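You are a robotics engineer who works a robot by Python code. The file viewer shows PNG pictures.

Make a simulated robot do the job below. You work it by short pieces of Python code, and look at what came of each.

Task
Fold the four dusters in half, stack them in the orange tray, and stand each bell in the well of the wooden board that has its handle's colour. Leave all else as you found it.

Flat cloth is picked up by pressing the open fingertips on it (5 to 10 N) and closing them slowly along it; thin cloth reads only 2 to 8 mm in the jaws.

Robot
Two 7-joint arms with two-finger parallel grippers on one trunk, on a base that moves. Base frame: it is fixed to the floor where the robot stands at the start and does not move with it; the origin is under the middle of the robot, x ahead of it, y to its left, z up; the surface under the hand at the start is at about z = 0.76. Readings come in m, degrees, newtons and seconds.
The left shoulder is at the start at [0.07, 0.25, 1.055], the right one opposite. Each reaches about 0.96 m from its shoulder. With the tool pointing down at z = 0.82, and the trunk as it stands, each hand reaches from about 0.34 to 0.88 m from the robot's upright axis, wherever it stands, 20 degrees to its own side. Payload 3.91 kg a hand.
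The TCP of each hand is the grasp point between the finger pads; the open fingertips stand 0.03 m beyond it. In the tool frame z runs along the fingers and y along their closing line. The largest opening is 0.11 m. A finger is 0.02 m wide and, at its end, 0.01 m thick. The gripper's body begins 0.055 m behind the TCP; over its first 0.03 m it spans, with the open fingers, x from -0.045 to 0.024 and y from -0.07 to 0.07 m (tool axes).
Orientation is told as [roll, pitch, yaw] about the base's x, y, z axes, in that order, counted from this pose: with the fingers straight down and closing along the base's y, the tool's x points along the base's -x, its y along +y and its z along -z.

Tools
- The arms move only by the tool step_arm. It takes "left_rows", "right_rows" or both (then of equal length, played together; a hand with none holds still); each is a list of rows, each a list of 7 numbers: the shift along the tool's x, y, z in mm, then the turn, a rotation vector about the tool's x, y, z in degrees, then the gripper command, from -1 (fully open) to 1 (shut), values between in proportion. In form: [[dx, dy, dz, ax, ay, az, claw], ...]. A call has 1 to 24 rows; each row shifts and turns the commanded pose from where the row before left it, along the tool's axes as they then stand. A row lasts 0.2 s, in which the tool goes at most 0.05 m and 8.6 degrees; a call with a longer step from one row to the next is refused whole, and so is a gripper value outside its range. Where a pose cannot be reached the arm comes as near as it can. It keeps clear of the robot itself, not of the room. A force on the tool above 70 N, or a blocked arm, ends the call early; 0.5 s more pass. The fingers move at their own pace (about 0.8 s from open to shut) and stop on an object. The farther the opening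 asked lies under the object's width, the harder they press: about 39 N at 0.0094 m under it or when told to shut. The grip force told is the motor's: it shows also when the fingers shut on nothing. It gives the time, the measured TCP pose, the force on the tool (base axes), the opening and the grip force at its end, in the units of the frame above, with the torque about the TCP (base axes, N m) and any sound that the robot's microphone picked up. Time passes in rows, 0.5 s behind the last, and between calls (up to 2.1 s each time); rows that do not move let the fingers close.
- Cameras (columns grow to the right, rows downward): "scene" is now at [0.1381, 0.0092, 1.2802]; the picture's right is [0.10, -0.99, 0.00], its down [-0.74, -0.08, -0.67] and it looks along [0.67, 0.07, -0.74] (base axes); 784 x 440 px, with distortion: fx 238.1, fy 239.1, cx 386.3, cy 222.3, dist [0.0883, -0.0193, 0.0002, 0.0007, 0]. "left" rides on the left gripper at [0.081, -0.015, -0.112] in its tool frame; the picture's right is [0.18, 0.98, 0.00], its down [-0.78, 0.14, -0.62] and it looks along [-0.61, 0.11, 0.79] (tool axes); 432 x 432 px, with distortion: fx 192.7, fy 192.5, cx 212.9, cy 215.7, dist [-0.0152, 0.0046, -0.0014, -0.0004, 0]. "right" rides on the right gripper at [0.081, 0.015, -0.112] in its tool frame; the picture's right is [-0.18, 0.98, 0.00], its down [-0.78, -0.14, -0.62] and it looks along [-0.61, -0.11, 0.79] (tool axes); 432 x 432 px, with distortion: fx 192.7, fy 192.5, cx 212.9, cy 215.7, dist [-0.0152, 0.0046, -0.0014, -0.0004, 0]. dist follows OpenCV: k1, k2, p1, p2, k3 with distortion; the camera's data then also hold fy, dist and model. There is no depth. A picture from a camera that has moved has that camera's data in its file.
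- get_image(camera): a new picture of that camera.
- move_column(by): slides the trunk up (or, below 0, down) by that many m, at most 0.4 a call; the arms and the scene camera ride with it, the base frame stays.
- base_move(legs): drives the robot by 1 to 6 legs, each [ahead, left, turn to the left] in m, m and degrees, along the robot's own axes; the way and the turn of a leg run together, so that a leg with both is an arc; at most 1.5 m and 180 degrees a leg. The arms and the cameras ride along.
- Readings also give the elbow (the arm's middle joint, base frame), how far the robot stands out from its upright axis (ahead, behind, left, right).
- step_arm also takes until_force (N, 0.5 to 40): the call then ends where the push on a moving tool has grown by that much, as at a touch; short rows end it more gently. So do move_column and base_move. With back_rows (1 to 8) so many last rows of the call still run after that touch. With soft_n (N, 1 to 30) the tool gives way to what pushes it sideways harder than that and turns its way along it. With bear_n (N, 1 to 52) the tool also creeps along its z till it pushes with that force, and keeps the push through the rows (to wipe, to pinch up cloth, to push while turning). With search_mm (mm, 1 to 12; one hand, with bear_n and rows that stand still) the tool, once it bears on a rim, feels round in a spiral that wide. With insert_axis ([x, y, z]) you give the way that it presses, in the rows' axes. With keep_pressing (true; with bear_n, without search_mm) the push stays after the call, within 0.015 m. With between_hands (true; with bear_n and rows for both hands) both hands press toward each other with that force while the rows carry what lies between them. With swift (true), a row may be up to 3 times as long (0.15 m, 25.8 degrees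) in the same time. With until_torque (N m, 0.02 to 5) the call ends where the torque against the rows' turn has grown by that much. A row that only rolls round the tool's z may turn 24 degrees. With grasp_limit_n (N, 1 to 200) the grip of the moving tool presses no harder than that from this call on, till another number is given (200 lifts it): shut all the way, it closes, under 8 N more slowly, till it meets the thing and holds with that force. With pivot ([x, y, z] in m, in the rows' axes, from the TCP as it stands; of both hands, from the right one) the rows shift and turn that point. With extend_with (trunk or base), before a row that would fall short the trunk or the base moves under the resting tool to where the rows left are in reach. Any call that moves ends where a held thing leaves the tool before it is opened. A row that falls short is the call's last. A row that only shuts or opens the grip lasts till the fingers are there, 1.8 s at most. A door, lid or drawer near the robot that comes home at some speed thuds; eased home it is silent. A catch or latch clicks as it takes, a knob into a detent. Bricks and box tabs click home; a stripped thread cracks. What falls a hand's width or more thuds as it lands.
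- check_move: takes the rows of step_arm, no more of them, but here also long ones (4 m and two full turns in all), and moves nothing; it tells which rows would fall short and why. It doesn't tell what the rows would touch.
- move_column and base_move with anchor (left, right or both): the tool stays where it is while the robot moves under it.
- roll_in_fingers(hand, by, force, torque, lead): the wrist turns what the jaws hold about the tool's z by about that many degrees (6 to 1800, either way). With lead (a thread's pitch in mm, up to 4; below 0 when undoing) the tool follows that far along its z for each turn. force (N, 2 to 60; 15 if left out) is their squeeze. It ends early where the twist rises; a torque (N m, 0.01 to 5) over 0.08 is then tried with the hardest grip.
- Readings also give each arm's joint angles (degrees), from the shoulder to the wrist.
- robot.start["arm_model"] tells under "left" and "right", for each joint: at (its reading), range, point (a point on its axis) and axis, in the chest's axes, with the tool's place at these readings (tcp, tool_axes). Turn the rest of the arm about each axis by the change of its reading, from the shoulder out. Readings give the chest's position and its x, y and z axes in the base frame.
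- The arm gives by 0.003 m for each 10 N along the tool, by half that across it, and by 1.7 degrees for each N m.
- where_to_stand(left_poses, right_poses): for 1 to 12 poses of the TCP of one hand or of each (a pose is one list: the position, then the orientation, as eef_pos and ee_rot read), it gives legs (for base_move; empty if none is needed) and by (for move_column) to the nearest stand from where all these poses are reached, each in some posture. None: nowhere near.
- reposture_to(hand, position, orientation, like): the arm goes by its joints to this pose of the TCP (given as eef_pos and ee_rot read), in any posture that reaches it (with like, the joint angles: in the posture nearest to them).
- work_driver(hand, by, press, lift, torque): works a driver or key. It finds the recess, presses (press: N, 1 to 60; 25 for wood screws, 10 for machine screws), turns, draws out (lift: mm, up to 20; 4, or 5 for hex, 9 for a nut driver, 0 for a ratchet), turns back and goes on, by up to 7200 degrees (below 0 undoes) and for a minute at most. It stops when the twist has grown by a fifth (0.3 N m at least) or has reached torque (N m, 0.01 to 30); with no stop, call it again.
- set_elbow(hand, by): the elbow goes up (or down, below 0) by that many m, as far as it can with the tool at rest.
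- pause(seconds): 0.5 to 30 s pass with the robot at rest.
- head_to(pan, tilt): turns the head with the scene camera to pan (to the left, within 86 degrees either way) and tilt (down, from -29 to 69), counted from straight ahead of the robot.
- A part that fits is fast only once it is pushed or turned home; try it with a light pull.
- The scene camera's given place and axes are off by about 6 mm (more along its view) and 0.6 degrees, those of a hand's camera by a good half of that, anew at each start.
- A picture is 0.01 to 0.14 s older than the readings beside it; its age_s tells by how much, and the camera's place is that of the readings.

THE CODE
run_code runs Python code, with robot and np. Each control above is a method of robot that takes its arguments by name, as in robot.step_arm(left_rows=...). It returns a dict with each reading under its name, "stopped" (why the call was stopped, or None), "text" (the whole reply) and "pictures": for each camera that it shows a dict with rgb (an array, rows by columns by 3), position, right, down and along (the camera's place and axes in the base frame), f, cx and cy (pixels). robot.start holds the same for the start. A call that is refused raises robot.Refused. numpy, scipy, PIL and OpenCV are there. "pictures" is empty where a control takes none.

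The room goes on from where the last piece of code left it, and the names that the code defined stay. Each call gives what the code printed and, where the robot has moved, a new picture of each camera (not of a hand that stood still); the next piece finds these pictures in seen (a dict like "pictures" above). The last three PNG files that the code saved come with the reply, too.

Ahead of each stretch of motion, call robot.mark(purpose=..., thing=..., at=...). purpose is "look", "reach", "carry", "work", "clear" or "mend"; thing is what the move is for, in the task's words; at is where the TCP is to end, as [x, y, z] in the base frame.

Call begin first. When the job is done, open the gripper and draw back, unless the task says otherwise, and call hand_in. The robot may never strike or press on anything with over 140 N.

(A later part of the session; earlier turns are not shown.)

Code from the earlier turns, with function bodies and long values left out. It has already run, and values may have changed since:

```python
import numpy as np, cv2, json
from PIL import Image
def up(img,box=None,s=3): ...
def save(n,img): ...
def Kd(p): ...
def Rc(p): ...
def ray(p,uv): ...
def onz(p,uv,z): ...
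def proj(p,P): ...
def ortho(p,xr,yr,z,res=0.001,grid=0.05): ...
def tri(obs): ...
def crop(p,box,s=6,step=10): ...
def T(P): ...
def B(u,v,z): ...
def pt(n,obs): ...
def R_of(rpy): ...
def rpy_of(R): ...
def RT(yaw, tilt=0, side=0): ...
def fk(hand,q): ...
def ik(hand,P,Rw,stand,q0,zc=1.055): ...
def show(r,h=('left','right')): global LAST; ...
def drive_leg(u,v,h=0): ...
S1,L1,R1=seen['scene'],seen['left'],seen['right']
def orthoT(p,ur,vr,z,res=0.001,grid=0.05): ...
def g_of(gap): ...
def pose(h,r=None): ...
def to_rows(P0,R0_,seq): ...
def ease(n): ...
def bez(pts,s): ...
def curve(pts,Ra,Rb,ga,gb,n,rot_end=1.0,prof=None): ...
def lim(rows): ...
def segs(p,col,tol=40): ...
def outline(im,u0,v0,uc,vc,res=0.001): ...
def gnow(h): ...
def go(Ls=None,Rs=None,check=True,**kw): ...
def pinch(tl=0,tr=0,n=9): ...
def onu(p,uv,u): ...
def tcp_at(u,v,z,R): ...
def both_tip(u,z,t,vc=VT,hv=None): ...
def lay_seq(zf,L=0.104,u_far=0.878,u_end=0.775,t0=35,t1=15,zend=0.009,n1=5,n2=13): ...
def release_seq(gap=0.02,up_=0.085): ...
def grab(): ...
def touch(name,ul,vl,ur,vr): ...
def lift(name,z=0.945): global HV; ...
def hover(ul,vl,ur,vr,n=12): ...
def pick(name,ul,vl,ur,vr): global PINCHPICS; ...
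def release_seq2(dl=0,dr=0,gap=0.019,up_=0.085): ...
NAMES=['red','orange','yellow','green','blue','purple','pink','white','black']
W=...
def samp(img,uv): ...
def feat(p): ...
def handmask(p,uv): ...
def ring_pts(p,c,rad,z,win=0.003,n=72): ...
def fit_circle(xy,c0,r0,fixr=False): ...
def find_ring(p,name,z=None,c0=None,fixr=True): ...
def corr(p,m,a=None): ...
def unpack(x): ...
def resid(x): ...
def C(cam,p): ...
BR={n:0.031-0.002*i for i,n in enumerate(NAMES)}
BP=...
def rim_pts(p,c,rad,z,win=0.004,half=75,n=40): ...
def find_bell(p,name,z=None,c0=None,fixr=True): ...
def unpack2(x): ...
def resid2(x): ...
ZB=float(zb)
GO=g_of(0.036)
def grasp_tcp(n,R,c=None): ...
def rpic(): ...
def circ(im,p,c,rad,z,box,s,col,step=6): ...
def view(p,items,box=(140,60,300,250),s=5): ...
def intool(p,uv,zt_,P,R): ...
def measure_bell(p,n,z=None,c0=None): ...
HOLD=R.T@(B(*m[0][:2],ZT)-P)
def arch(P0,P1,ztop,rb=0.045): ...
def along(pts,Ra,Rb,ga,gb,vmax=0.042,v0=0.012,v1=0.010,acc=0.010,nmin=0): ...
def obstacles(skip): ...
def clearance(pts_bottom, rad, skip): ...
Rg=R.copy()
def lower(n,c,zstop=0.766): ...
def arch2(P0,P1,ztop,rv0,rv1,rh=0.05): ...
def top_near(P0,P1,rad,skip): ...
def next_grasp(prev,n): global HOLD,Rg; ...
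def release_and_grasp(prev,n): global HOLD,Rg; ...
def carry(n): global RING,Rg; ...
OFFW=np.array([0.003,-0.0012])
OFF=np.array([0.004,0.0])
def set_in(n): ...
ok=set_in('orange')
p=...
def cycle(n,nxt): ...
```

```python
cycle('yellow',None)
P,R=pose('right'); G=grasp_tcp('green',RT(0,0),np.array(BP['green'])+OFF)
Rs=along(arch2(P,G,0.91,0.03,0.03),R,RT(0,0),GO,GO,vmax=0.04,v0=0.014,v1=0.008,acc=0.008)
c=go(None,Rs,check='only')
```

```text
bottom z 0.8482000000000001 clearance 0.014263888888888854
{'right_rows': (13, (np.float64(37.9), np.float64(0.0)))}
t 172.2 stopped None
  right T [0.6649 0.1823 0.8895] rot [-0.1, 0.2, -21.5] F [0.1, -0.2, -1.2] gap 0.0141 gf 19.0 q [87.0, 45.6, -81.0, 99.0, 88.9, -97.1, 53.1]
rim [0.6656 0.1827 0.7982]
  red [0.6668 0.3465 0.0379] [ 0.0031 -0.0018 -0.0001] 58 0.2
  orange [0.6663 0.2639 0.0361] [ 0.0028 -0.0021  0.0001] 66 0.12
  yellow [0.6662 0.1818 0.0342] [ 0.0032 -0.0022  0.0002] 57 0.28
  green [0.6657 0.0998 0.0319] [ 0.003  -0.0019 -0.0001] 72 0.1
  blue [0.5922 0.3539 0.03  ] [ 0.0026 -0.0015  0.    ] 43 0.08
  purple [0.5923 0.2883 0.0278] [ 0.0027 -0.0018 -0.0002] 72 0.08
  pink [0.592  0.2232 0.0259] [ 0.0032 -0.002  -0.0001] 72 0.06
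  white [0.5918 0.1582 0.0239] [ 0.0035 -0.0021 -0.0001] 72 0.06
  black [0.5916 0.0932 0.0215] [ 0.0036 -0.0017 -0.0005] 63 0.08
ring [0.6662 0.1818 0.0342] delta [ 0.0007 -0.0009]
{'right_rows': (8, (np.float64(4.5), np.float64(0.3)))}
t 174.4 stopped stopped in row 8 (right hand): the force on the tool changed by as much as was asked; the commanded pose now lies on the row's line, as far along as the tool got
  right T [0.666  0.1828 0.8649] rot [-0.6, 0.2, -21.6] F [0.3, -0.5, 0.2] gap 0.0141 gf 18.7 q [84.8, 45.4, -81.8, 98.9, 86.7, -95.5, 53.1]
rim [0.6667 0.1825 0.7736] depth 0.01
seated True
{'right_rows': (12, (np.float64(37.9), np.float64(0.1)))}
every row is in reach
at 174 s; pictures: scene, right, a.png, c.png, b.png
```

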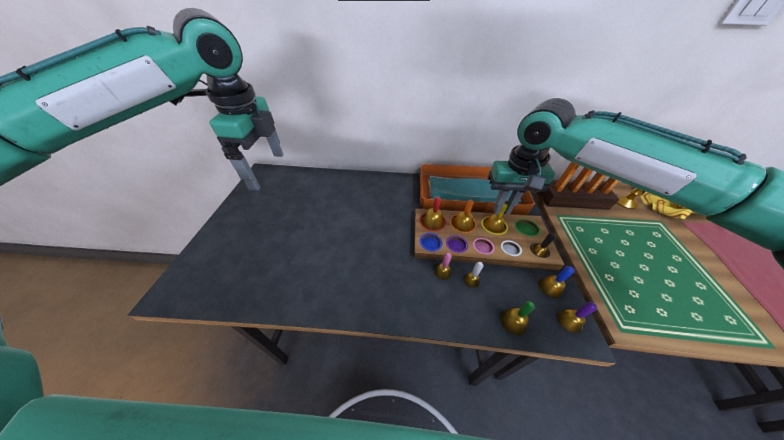

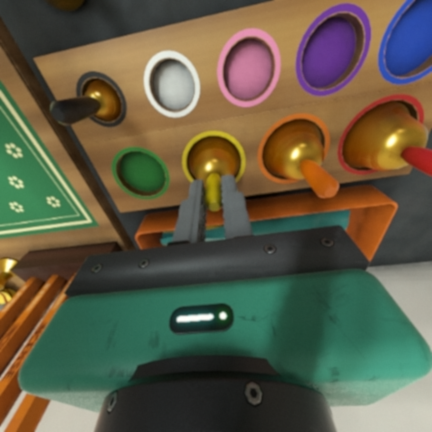

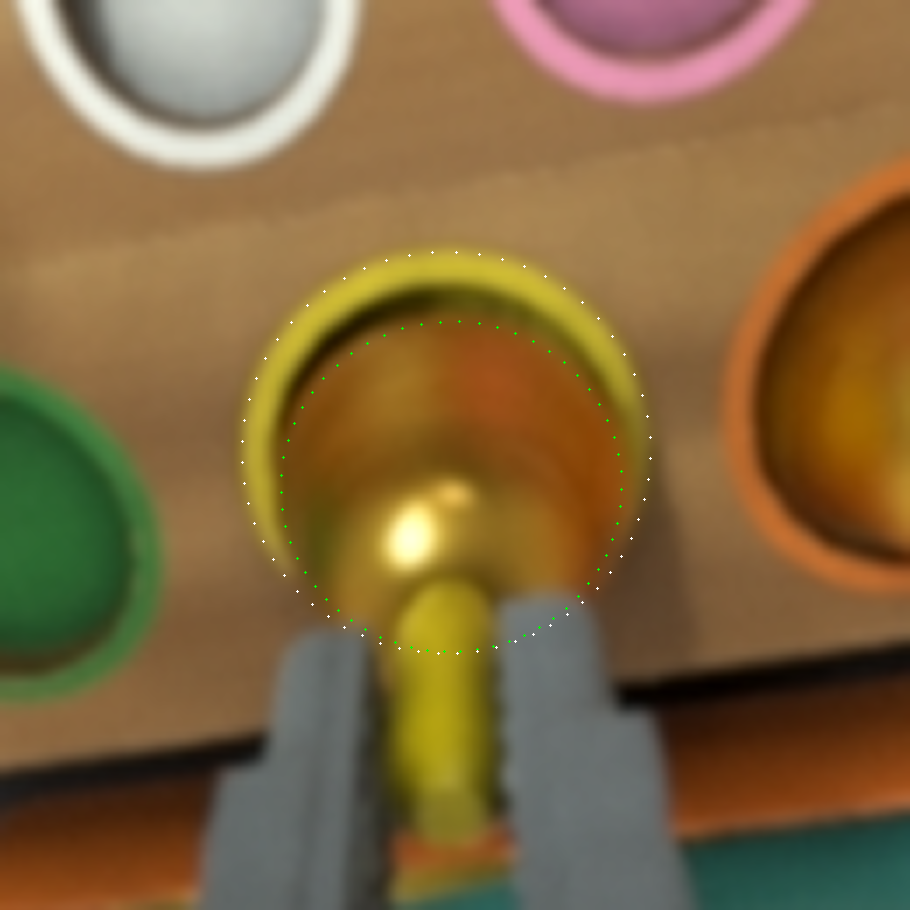

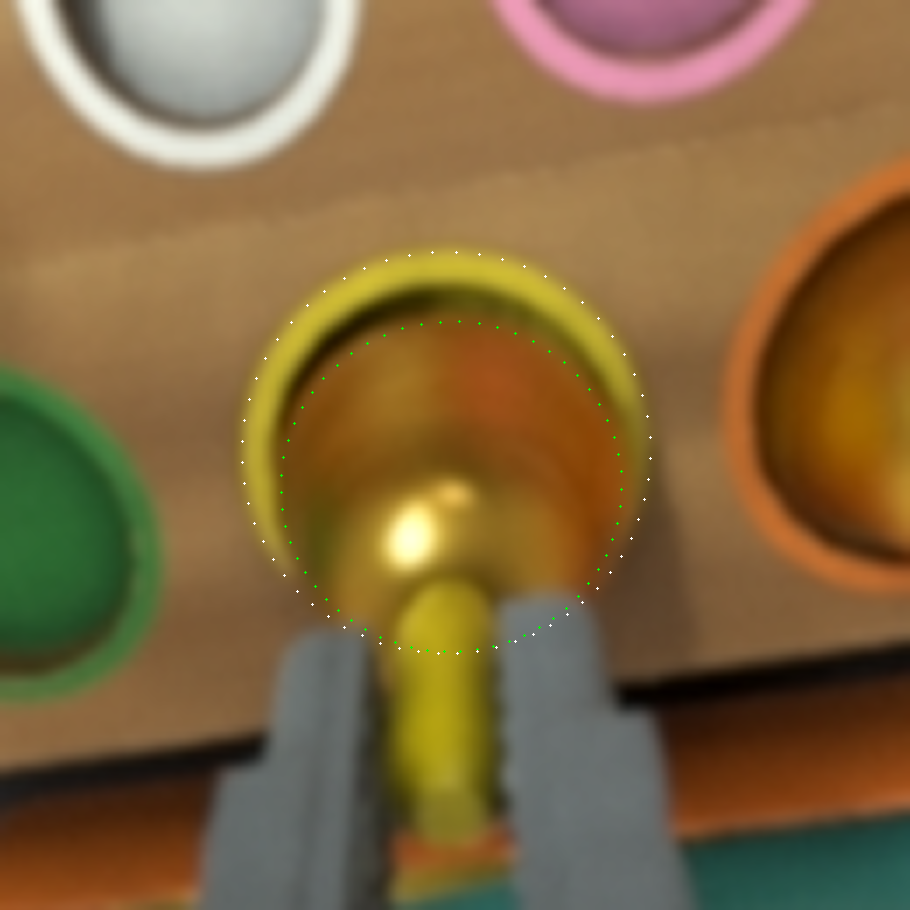

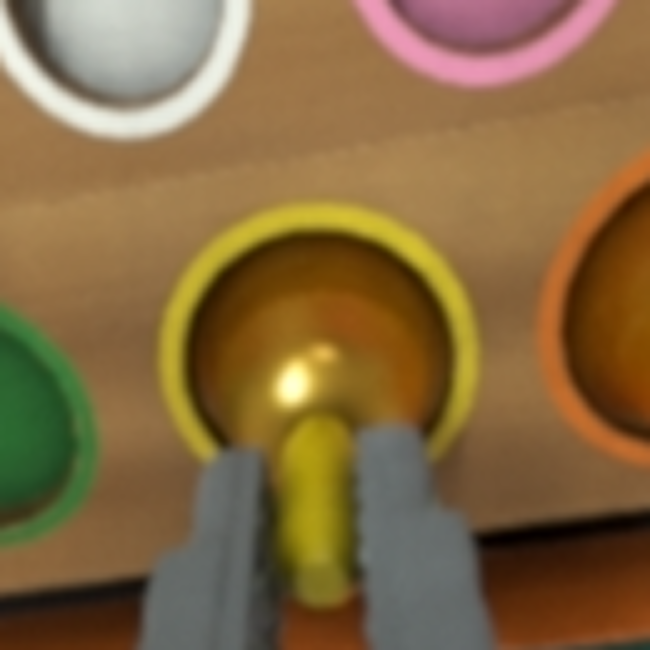

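```python
OFF=np.array([0.004,-0.001]); OFFW=np.array([0.003,-0.002])
r,p=release_and_grasp('yellow','green')
if r['stopped'] is None and 0.012<r['right_finger_gap']<0.017 and np.linalg.norm(HOLD[:2])<0.005:
    cycle('green',None)
```

```text
t 175.1 stopped None
  right T [0.6659 0.183  0.865 ] rot [-0.7, 0.3, -21.6] F [0.2, 0.0, 0.2] gap 0.0361 gf 0.0 q [84.8, 45.4, -81.8, 98.9, 86.8, -95.5, 53.1]
{'right_rows': (14, (np.float64(37.9), np.float64(0.1)))}
t 179.3 stopped None
  right T [0.4197 0.1922 0.8464] rot [0.1, -0.2, -21.5] F [0.7, 0.5, 1.6] gap 0.0141 gf 19.0 q [79.3, 61.6, -81.5, 142.7, 85.8, -93.3, 80.5]
(array([0.4202, 0.1931, 0.025 ]), array([0.4201, 0.193 ]), 60, 4.189653505648483e-05)
rim in tool [-0.0002  0.0008  0.0864]
bottom z 0.857 clearance 0.015459223167066279
{'right_rows': (14, (np.float64(36.9), np.float64(0.0)))}
t 182.5 stopped None
  right T [0.6653 0.0975 0.8849] rot [0.0, -0.1, -21.5] F [0.0, 0.1, -0.8] gap 0.0141 gf 18.6 q [84.3, 54.1, -78.2, 98.1, 87.5, -97.4, 43.4]
rim [0.6656 0.0983 0.7985]
  orange [0.6658 0.2635 0.0361] [ 0.0023 -0.0026  0.0001] 61 0.19
  yellow [0.6656 0.1813 0.034 ] [ 0.0025 -0.0028 -0.    ] 67 0.16
  green [0.6655 0.0991 0.032 ] [ 0.0028 -0.0026 -0.    ] 50 0.28
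  purple [0.5917 0.288  0.0279] [ 0.002  -0.0022 -0.0001] 33 0.06
  pink [0.5915 0.2226 0.0259] [ 0.0027 -0.0026 -0.0001] 67 0.08
  white [0.5914 0.1575 0.0239] [ 0.0031 -0.0027 -0.0001] 72 0.07
  black [0.5911 0.0925 0.0215] [ 0.0032 -0.0024 -0.0005] 72 0.05
ring [0.6655 0.0991 0.032 ] delta [-0.0001  0.0008]
{'right_rows': (8, (np.float64(4.8), np.float64(0.1)))}
t 184.7 stopped stopped in row 8 (right hand): the force on the tool changed by as much as was asked; the commanded pose now lies on the row's line, as far along as the tool got
  right T [0.6646 0.0989 0.8599] rot [0.0, -0.2, -21.5] F [0.2, 0.1, -0.3] gap 0.0141 gf 18.8 q [83.5, 54.4, -80.4, 98.4, 86.6, -94.4, 43.5]
rim [0.6651 0.0997 0.7735] depth 0.0101
seated True
at 185 s; pictures: scene, right, a.png, c.png, b.png
```

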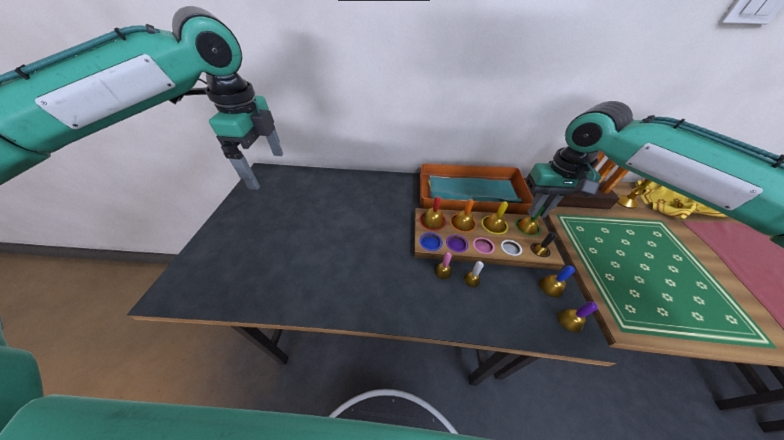

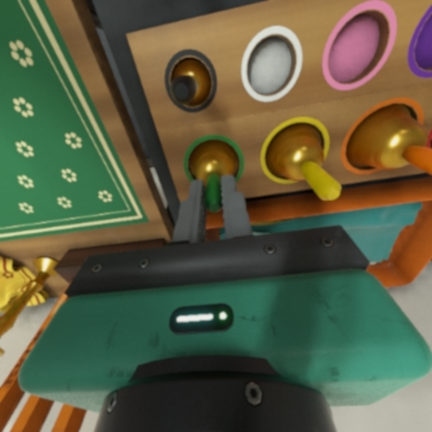

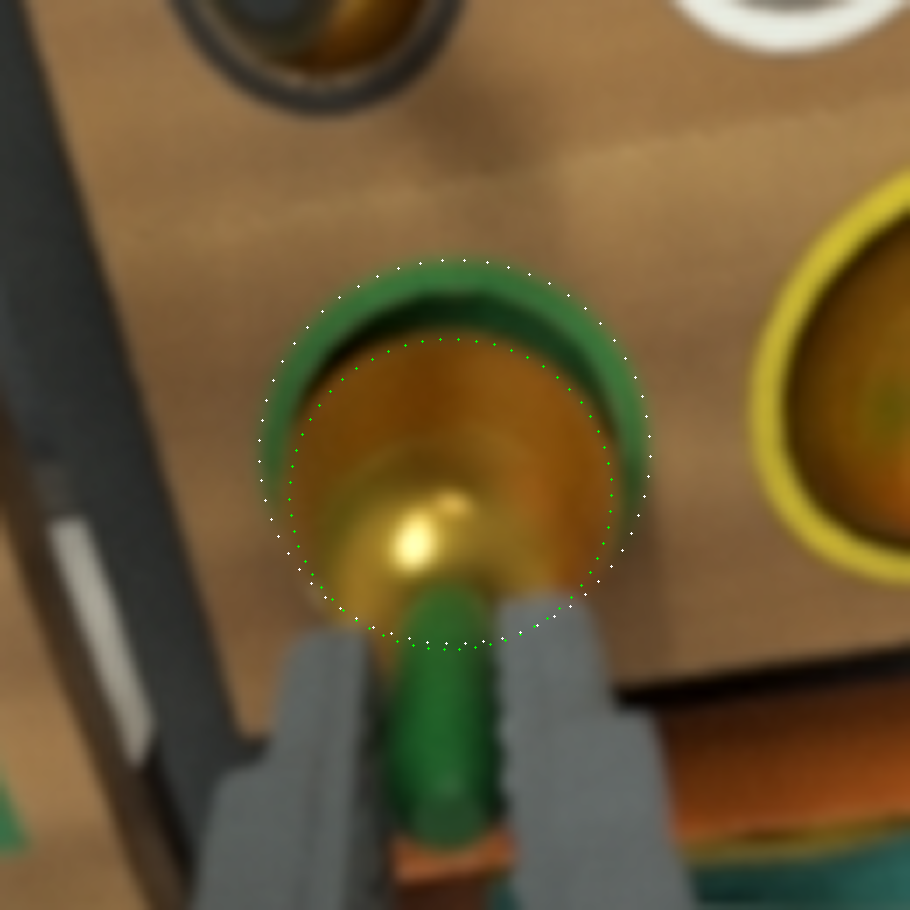

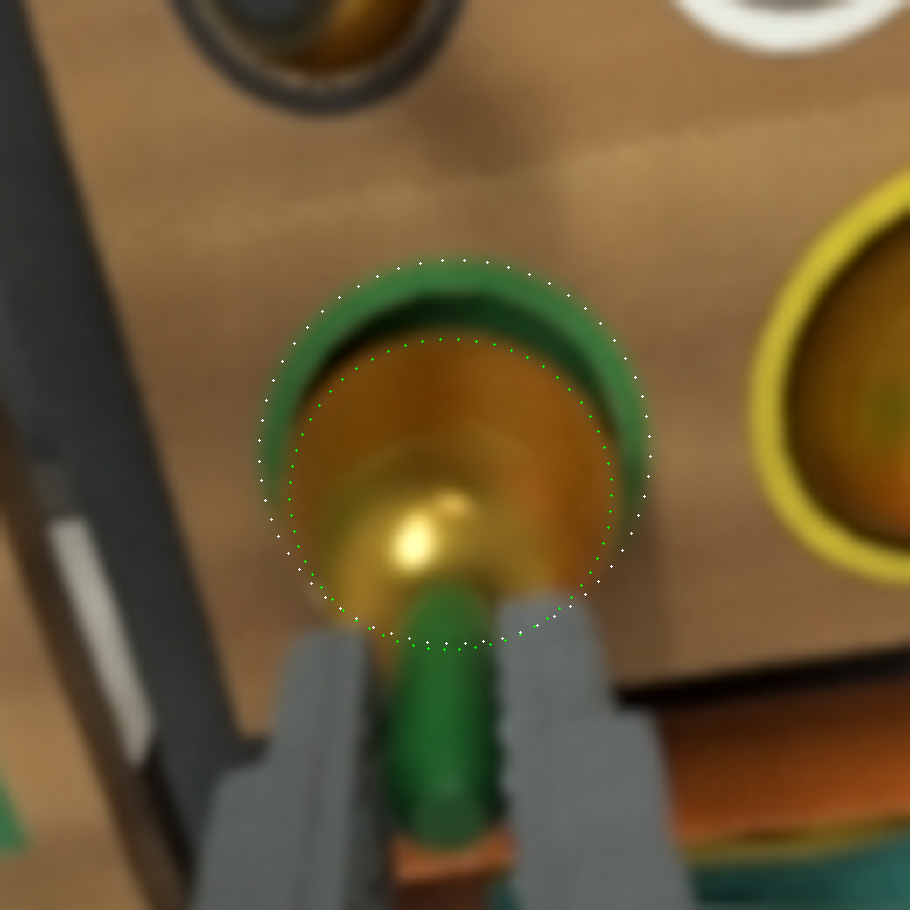

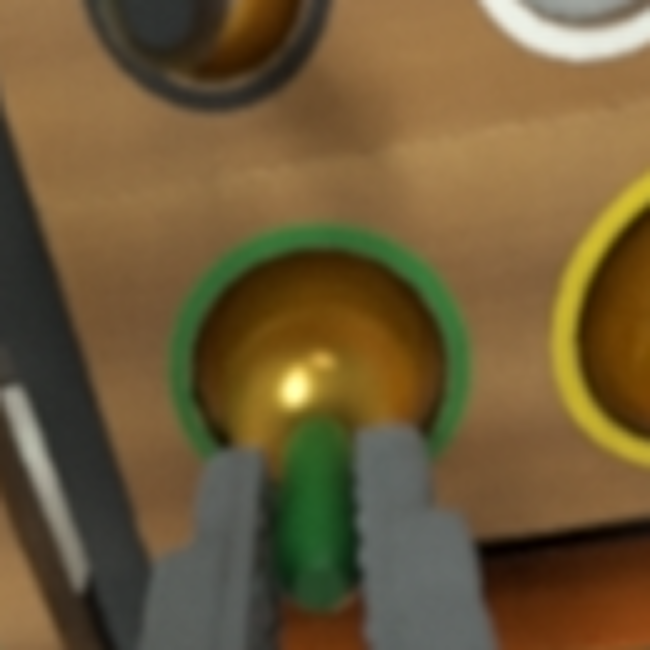

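```python
def nextbell(prev,n):
    r,p=release_and_grasp(prev,n)
    if r['stopped'] is None and 0.012<r['right_finger_gap']<0.017 and np.linalg.norm(HOLD[:2])<0.005:
        r,p=carry(n)
        if r['stopped'] or r['right_finger_gap']<0.01 or np.linalg.norm(RING[:2]-np.array(W[n][:2])-OFFW)>0.003 or abs(RING[2]-W[n][2])>0.001:
            print('check first'); return False
        ok=set_in(n); print('seated',ok); return ok
    print('check grasp'); return False
OFF=np.array([0.0042,-0.0012]); OFFW=np.array([0.0028,-0.001])
ok=nextbell('green','blue')
```

```text
t 185.7 stopped None
  right T [0.6645 0.0986 0.8599] rot [0.5, -0.1, -21.5] F [0.3, -0.4, 0.0] gap 0.0361 gf 0.2 q [83.3, 54.5, -80.3, 98.3, 86.9, -94.2, 43.3]
{'right_rows': (12, (np.float64(36.3), np.float64(0.1)))}
t 189.8 stopped None
  right T [0.5068 0.091  0.8436] rot [-0.3, -0.1, -21.4] F [0.2, -0.2, 0.5] gap 0.0141 gf 19.1 q [76.9, 71.3, -79.2, 126.9, 85.2, -91.3, 55.0]
(array([0.5063, 0.0906, 0.0229]), array([0.5064, 0.0906]), 60, 4.0514765315611406e-05)
rim in tool [0.0007 0.0001 0.0836]
bottom z 0.8175971573331765 clearance 0.020676639555595948
{'right_rows': (13, (np.float64(34.5), np.float64(0.0)))}
t 193.5 stopped None
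  right T [0.5941 0.3536 0.8836] rot [0.0, -0.1, -21.5] F [-0.3, -0.1, -0.9] gap 0.0141 gf 19.0 q [86.0, 28.6, -81.8, 106.6, 88.0, -96.9, 77.6]
rim [0.5936 0.3538 0.8   ]
  orange [0.6661 0.2662 0.0364] [0.0026 0.0001 0.0004] 36 0.13
  yellow [0.665  0.1848 0.0339] [ 0.002   0.0008 -0.0001] 42 0.22
  green [0.6644 0.1034 0.0319] [ 0.0017  0.0018 -0.0001] 34 0.14
  blue [0.5927 0.3552 0.0301] [ 0.0031 -0.0001  0.0001] 52 0.29
  purple [0.5925 0.2902 0.028 ] [0.0029 0.     0.    ] 72 0.12
  pink [0.5919 0.2255 0.026 ] [0.0031 0.0003 0.    ] 72 0.13
  white [0.5916 0.1611 0.024 ] [0.0033 0.0008 0.    ] 72 0.18
  black [0.5909 0.0962 0.022 ] [ 0.0029  0.0013 -0.    ] 42 0.27
ring [0.5927 0.3552 0.0301] delta [-0.0008  0.0014]
{'right_rows': (8, (np.float64(6.3), np.float64(0.3)))}
t 195.8 stopped stopped in row 8 (right hand): the force on the tool changed by as much as was asked; the commanded pose now lies on the row's line, as far along as the tool got
  right T [0.593  0.3553 0.8576] rot [-0.6, -0.1, -21.5] F [-0.2, -0.4, -0.4] gap 0.0141 gf 18.5 q [83.9, 28.3, -83.2, 106.6, 85.4, -95.7, 77.7]
rim [0.5925 0.3545 0.774 ] depth 0.0096
seated True
at 196 s; pictures: scene, right, a.png, b.png
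```

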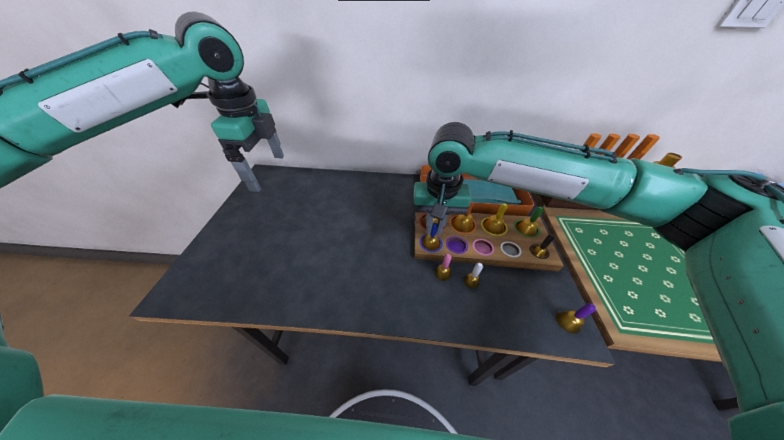

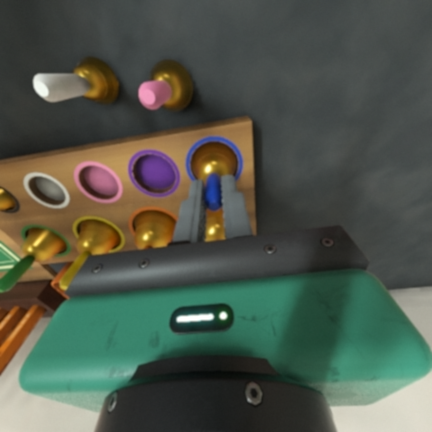

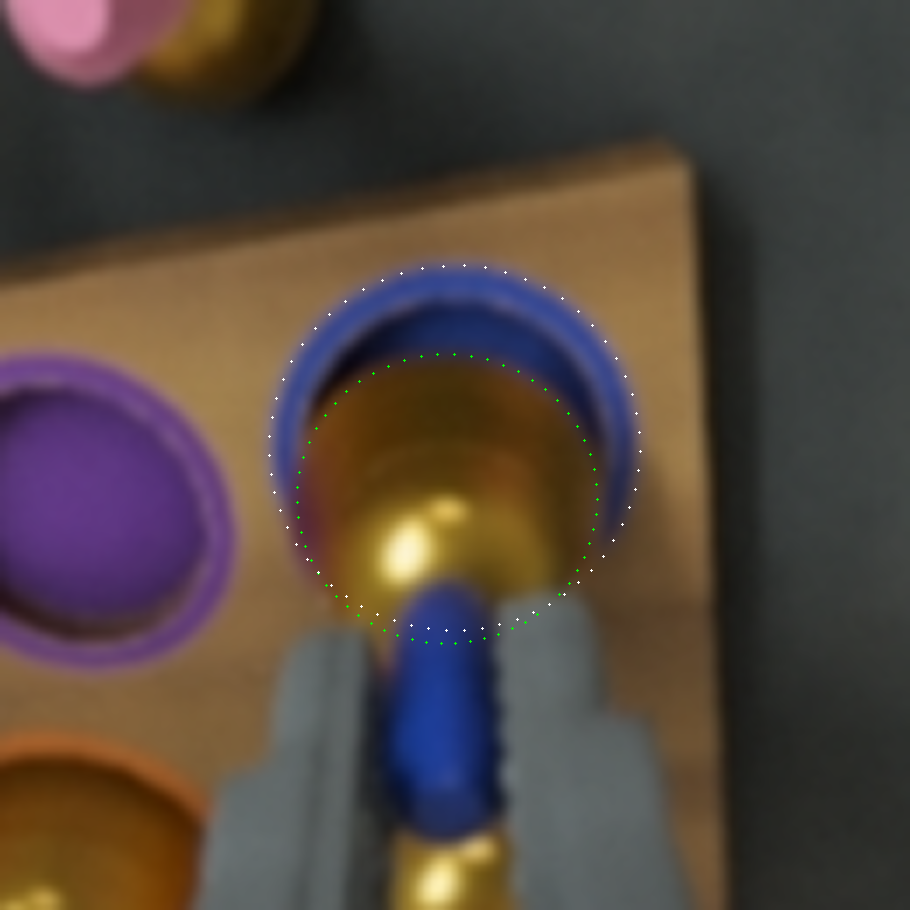

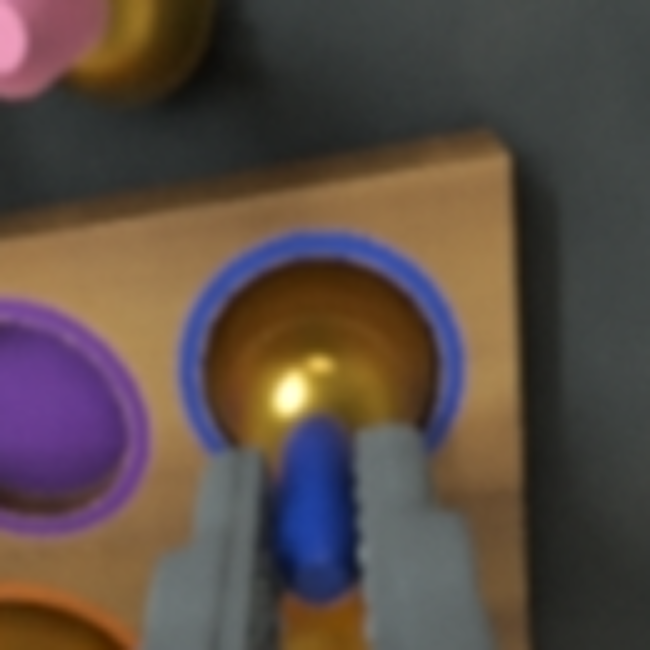

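```python
OFF=np.array([0.004,0.0]); OFFW=np.array([0.003,-0.001])
ok=nextbell('blue','pink')
```

```text
t 196.3 stopped None
  right T [0.5929 0.355  0.8577] rot [-0.7, -0.1, -21.5] F [-0.3, -0.1, 0.0] gap 0.0357 gf 0.2 q [83.9, 28.3, -83.2, 106.6, 85.5, -95.8, 77.7]
{'right_rows': (10, (np.float64(33.5), np.float64(0.1)))}
t 199.9 stopped None
  right T [0.5215 0.3272 0.8372] rot [0.1, 0.0, -21.5] F [-0.3, -0.1, 0.4] gap 0.0137 gf 18.8 q [80.8, 34.9, -83.9, 120.7, 83.7, -94.4, 85.2]
(array([0.5201, 0.3277, 0.019 ]), array([0.5201, 0.3277]), 60, 8.010518723606044e-05)
rim in tool [0.0014 0.0004 0.0772]
bottom z 0.8175971573331765 clearance 0.02470003795340543
{'right_rows': (9, (np.float64(32.0), np.float64(0.0)))}
t 202.1 stopped None
  right T [0.5931 0.2231 0.8767] rot [0.0, 0.0, -21.6] F [0.1, -0.2, -0.6] gap 0.0137 gf 18.6 q [83.7, 46.5, -79.9, 112.7, 87.9, -96.7, 65.7]
rim [0.5917 0.2235 0.7995]
  red [0.6674 0.3474 0.0381] [ 0.0037 -0.0009  0.0001] 60 0.28
  orange [0.6671 0.264  0.0367] [ 0.0036 -0.0021  0.0007] 34 0.25
  yellow [0.6661 0.1826 0.0342] [ 0.003  -0.0015  0.0002] 36 0.13
  green [0.665  0.1009 0.0319] [ 0.0023 -0.0008 -0.0001] 43 0.14
  blue [0.5929 0.3544 0.0301] [ 0.0032 -0.0009  0.0001] 64 0.23
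  purple [0.5928 0.2891 0.0281] [ 0.0031 -0.0011  0.0001] 72 0.12
  pink [0.5923 0.2239 0.0262] [ 0.0035 -0.0014  0.0002] 52 0.19
  white [0.5919 0.1589 0.024 ] [ 0.0036 -0.0013  0.    ] 72 0.09
  black [0.5916 0.0941 0.0216] [ 0.0037 -0.0008 -0.0004] 65 0.15
ring [0.5923 0.2239 0.0262] delta [0.0006 0.0003]
{'right_rows': (8, (np.float64(5.8), np.float64(0.1)))}
t 204.3 stopped stopped in row 8 (right hand): the force on the tool changed by as much as was asked; the commanded pose now lies on the row's line, as far along as the tool got
  right T [0.5937 0.2238 0.8511] rot [0.4, 0.1, -21.6] F [-0.1, 0.1, -0.3] gap 0.0137 gf 18.1 q [81.2, 46.6, -80.7, 112.5, 85.6, -94.6, 65.3]
rim [0.5921 0.2247 0.7739] depth 0.0097
seated True
at 204 s; pictures: scene, right, a.png, b.png
```

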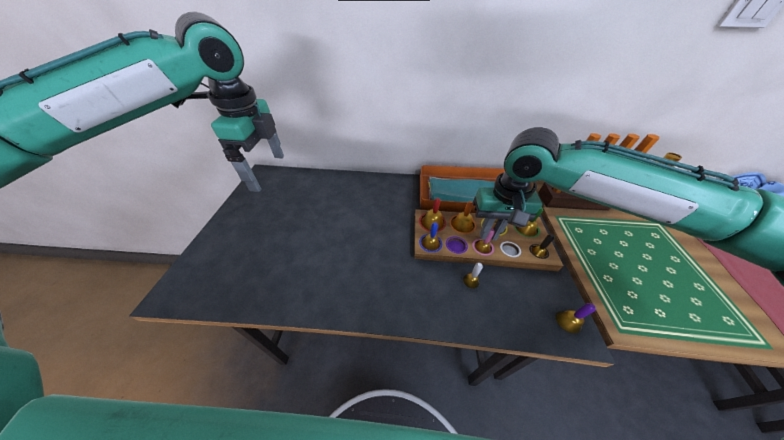

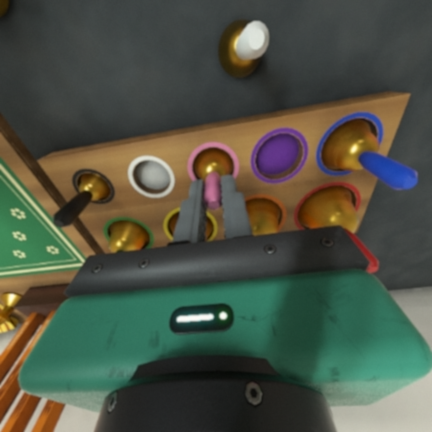

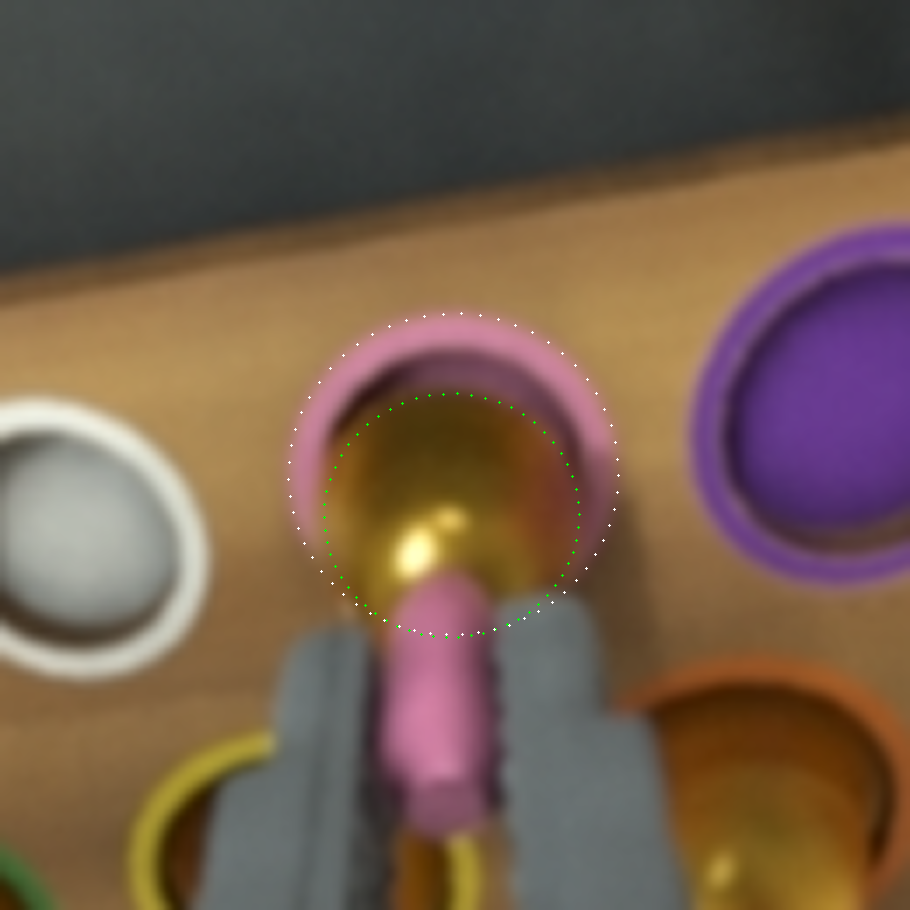

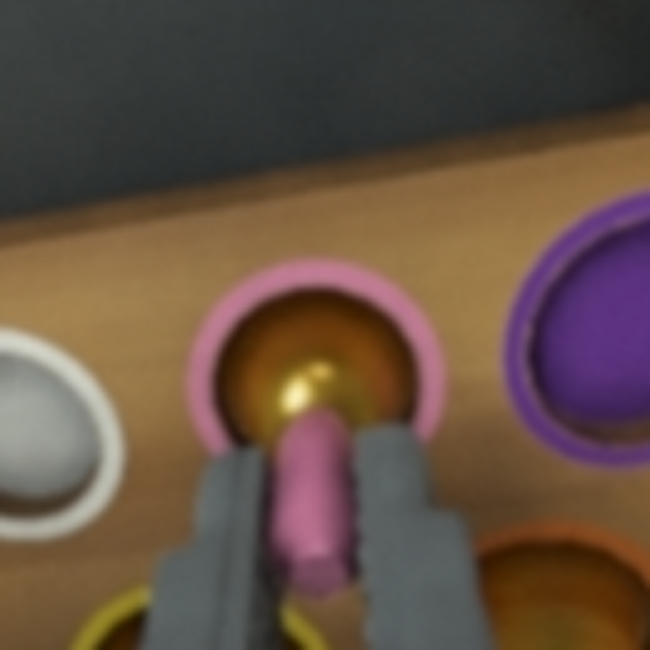

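```python
OFF=np.array([0.0035,0.0]); OFFW=np.array([0.0035,-0.0015])
ok=nextbell('pink','white')
```

```text
t 204.8 stopped None
  right T [0.5936 0.223  0.8516] rot [0.4, 0.2, -21.6] F [-0.3, 0.2, 0.0] gap 0.0357 gf 0.0 q [81.2, 46.7, -80.7, 112.5, 85.7, -94.6, 65.2]
{'right_rows': (10, (np.float64(36.5), np.float64(0.1)))}
t 208.5 stopped None
  right T [0.5053 0.2624 0.8338] rot [-0.2, -0.1, -21.5] F [0.1, -0.3, 1.8] gap 0.0137 gf 18.9 q [79.2, 45.4, -82.6, 126.7, 83.4, -94.3, 80.5]
(array([0.505 , 0.2628, 0.0172]), array([0.5048, 0.2628]), 60, 7.603513135786243e-05)
rim in tool [0.0004 0.0006 0.0738]
bottom z 0.8184 clearance 0.01491338531275023
{'right_rows': (9, (np.float64(34.0), np.float64(0.0)))}
t 210.7 stopped None
  right T [0.5924 0.1581 0.8727] rot [-0.3, 0.0, -21.5] F [0.2, 0.0, -0.4] gap 0.0137 gf 18.8 q [82.4, 54.7, -78.8, 113.3, 87.6, -96.4, 58.0]
rim [0.592  0.1584 0.7989]
  red [0.6675 0.3475 0.0381] [ 0.0038 -0.0008  0.0001] 61 0.21
  orange [0.6669 0.2645 0.0364] [ 0.0034 -0.0015  0.0004] 58 0.21
  yellow [0.6663 0.1821 0.0342] [ 0.0033 -0.0019  0.0002] 41 0.2
  blue [0.5927 0.3548 0.0303] [ 0.0031 -0.0006  0.0003] 45 0.21
  purple [0.5927 0.289  0.028 ] [ 0.0031 -0.0012  0.    ] 72 0.13
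  pink [0.5923 0.2236 0.0261] [ 0.0034 -0.0016  0.0001] 64 0.1
  white [0.592  0.1583 0.024 ] [ 0.0038 -0.0019  0.    ] 53 0.2
  black [0.5917 0.0934 0.0216] [ 0.0038 -0.0015 -0.0004] 64 0.14
ring [0.592  0.1583 0.024 ] delta [ 0. -0.]
{'right_rows': (8, (np.float64(5.2), np.float64(0.1)))}
t 212.9 stopped stopped in row 8 (right hand): the force on the tool changed by as much as was asked; the commanded pose now lies on the row's line, as far along as the tool got
  right T [0.5922 0.1577 0.8476] rot [-0.3, 0.0, -21.5] F [0.1, -0.1, 0.0] gap 0.0137 gf 18.8 q [80.0, 54.8, -79.6, 113.3, 85.2, -94.4, 57.7]
rim [0.5918 0.1579 0.7738] depth 0.0098
seated True
at 213 s; pictures: scene, right, a.png, b.png
```

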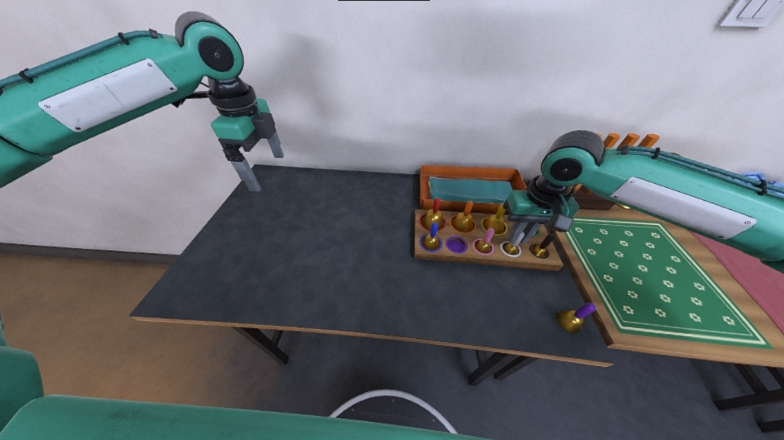

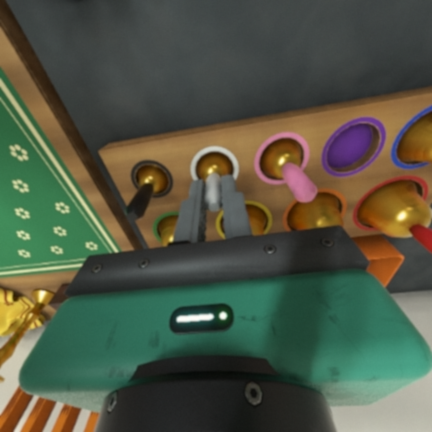

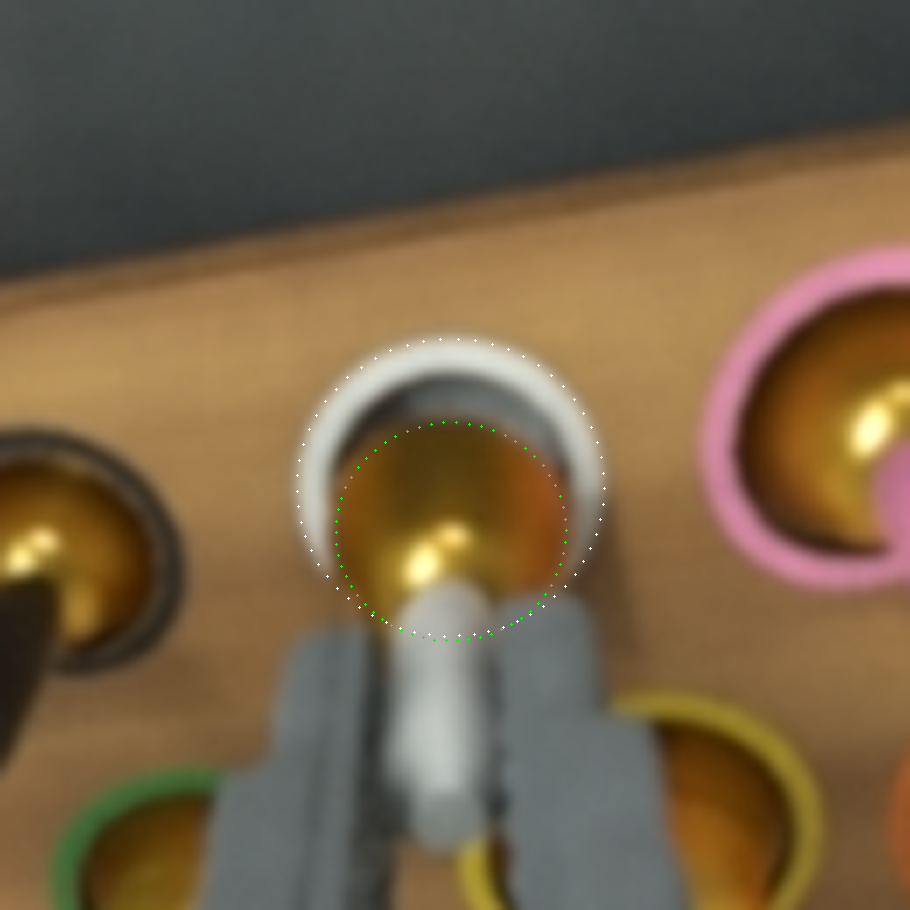

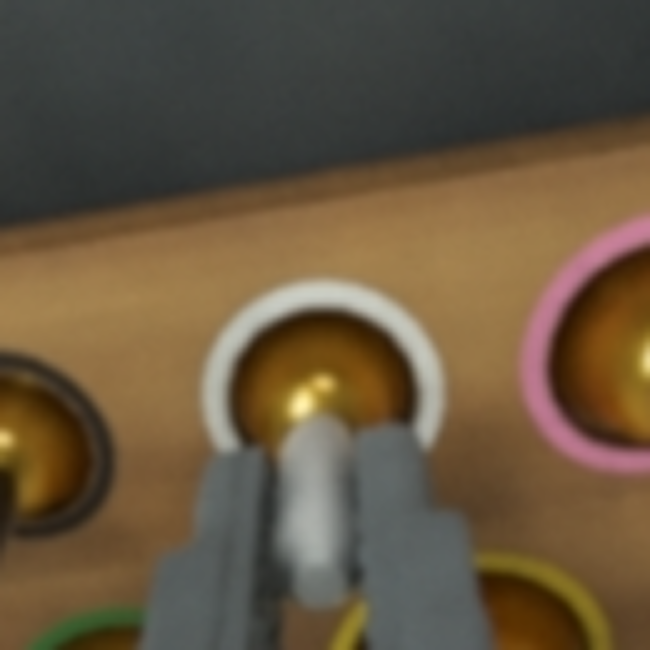

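```python
OFF=np.array([0.0042,-0.0012]); OFFW=np.array([0.0031,-0.0006])
ok=nextbell('white','purple')
```

```text
t 213.5 stopped None
  right T [0.5927 0.1577 0.8479] rot [-0.3, -0.4, -21.5] F [-0.2, -0.4, 0.1] gap 0.0357 gf 0.0 q [79.9, 54.9, -79.6, 113.5, 84.9, -94.2, 57.8]
{'right_rows': (12, (np.float64(37.4), np.float64(0.1)))}
t 218.1 stopped None
  right T [0.4339 0.0819 0.8396] rot [0.2, 0.4, -21.5] F [0.0, -0.2, 0.0] gap 0.0137 gf 19.5 q [73.3, 80.4, -76.7, 137.9, 86.1, -89.8, 57.0]
(array([0.4341, 0.0819, 0.0209]), array([0.4342, 0.0819]), 60, 5.6021465874838555e-05)
rim in tool [-0.0007 -0.0003  0.0796]
bottom z 0.8634000000000001 clearance 0.015453125000000068
{'right_rows': (14, (np.float64(37.9), np.float64(0.0)))}
t 221.4 stopped None
  right T [0.5921 0.2905 0.8804] rot [0.3, 0.1, -21.6] F [0.2, -0.2, -0.8] gap 0.0137 gf 18.7 q [84.2, 37.5, -79.8, 110.6, 88.0, -97.5, 72.6]
rim [0.5927 0.2906 0.8008]
  red [0.6669 0.3478 0.0381] [ 0.0032 -0.0006  0.0001] 32 0.26
  yellow [0.6656 0.1839 0.0341] [ 0.0026 -0.0001  0.0001] 40 0.14
  green [0.6645 0.1026 0.0319] [ 0.0018  0.0009 -0.0001] 30 0.11
  blue [0.5929 0.355  0.0301] [ 0.0032 -0.0003  0.0001] 64 0.09
  purple [0.5928 0.29   0.0281] [ 0.0032 -0.0002  0.0001] 55 0.27
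  pink [0.5921 0.225  0.026 ] [ 0.0033 -0.0002  0.    ] 64 0.12
  white [0.5917 0.1603 0.024 ] [ 0.0034  0.0001 -0.    ] 65 0.18
  black [0.5916 0.0959 0.0217] [ 0.0037  0.001  -0.0003] 51 0.24
ring [0.5928 0.29   0.0281] delta [ 0.0002 -0.0007]
{'right_rows': (8, (np.float64(7.1), np.float64(0.3)))}
t 223.7 stopped stopped in row 8 (right hand): the force on the tool changed by as much as was asked; the commanded pose now lies on the row's line, as far along as the tool got
  right T [0.592  0.2896 0.8533] rot [0.3, 0.1, -21.5] F [0.0, -0.3, 0.1] gap 0.0137 gf 19.1 q [81.7, 37.7, -81.0, 110.7, 85.3, -95.7, 72.2]
rim [0.5926 0.2897 0.7737] depth 0.0099
seated True
at 224 s; pictures: scene, right, a.png, b.png
```

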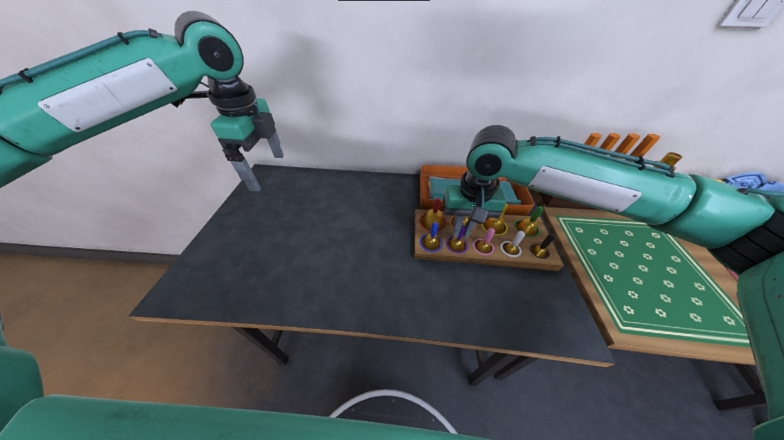

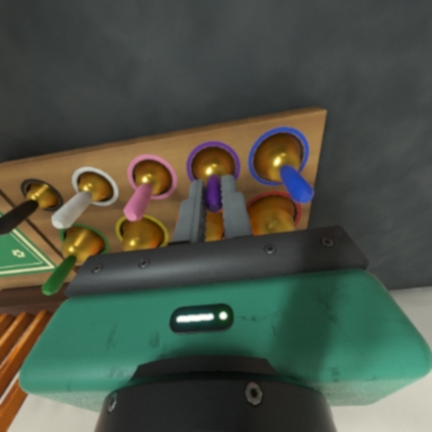

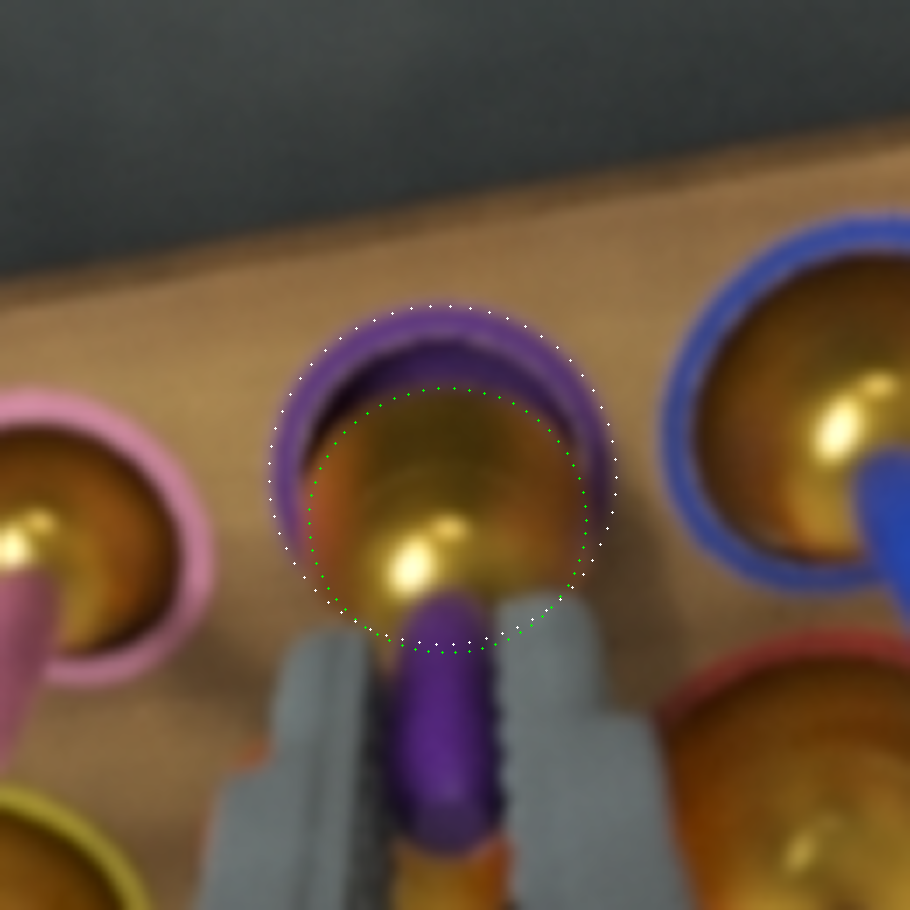

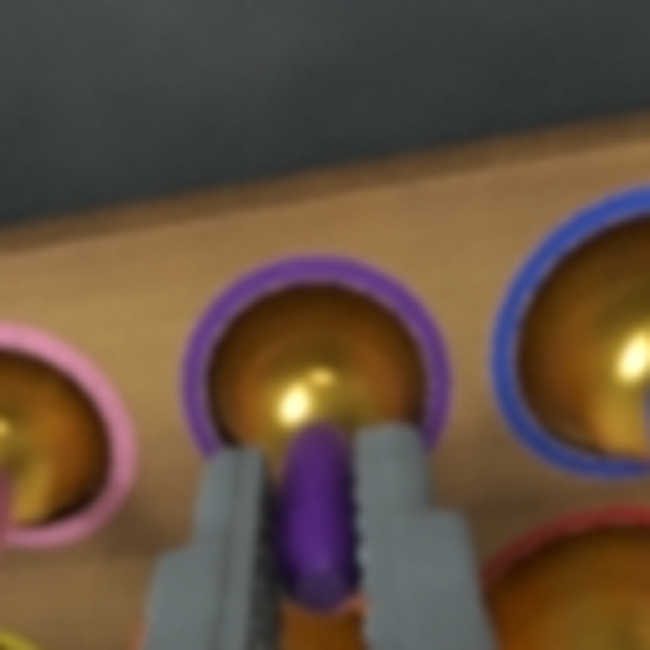

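```python
P,R=pose('right'); E=B(0.60,0.19,1.04)
robot.mark(purpose='clear',thing='purple bell',at=E.tolist())
pts=np.array([bez([P,P+[0,0,0.15],E+B(0,0.05,-0.01),E],s) for s in np.linspace(0,1,80)])
Rs=along(pts,R,RT(0,0),GO,GO,vmax=0.04,v0=0.014,v1=0.012,acc=0.008)
Rs=[(a,b_,GO if a[2]<0.94 else -1) for a,b_,g in Rs]
r=go(None,[(P,R,GO)]+Rs)
Sz,Lz,Rz=grab()
save('a.png',up(Sz['rgb'],(395,150,600,290),6))
save('b.png',up(Rz['rgb'],(70,60,390,260),4))
save('c.png',np.vstack([up(S1['rgb'],(380,100,784,380),2),up(Sz['rgb'],(380,100,784,380),2)]))
```

```text
{'right_rows': (10, (np.float64(38.8), np.float64(0.1)))}
t 226.3 stopped None
  right T [0.601  0.1897 1.0405] rot [0.0, 0.6, -21.5] F [-0.4, 0.0, 0.3] gap 0.1098 gf 0.0 q [105.2, 47.6, -82.5, 105.1, 105.6, -105.3, 60.2]
at 226 s; pictures: scene, right, a.png, b.png, c.png
```

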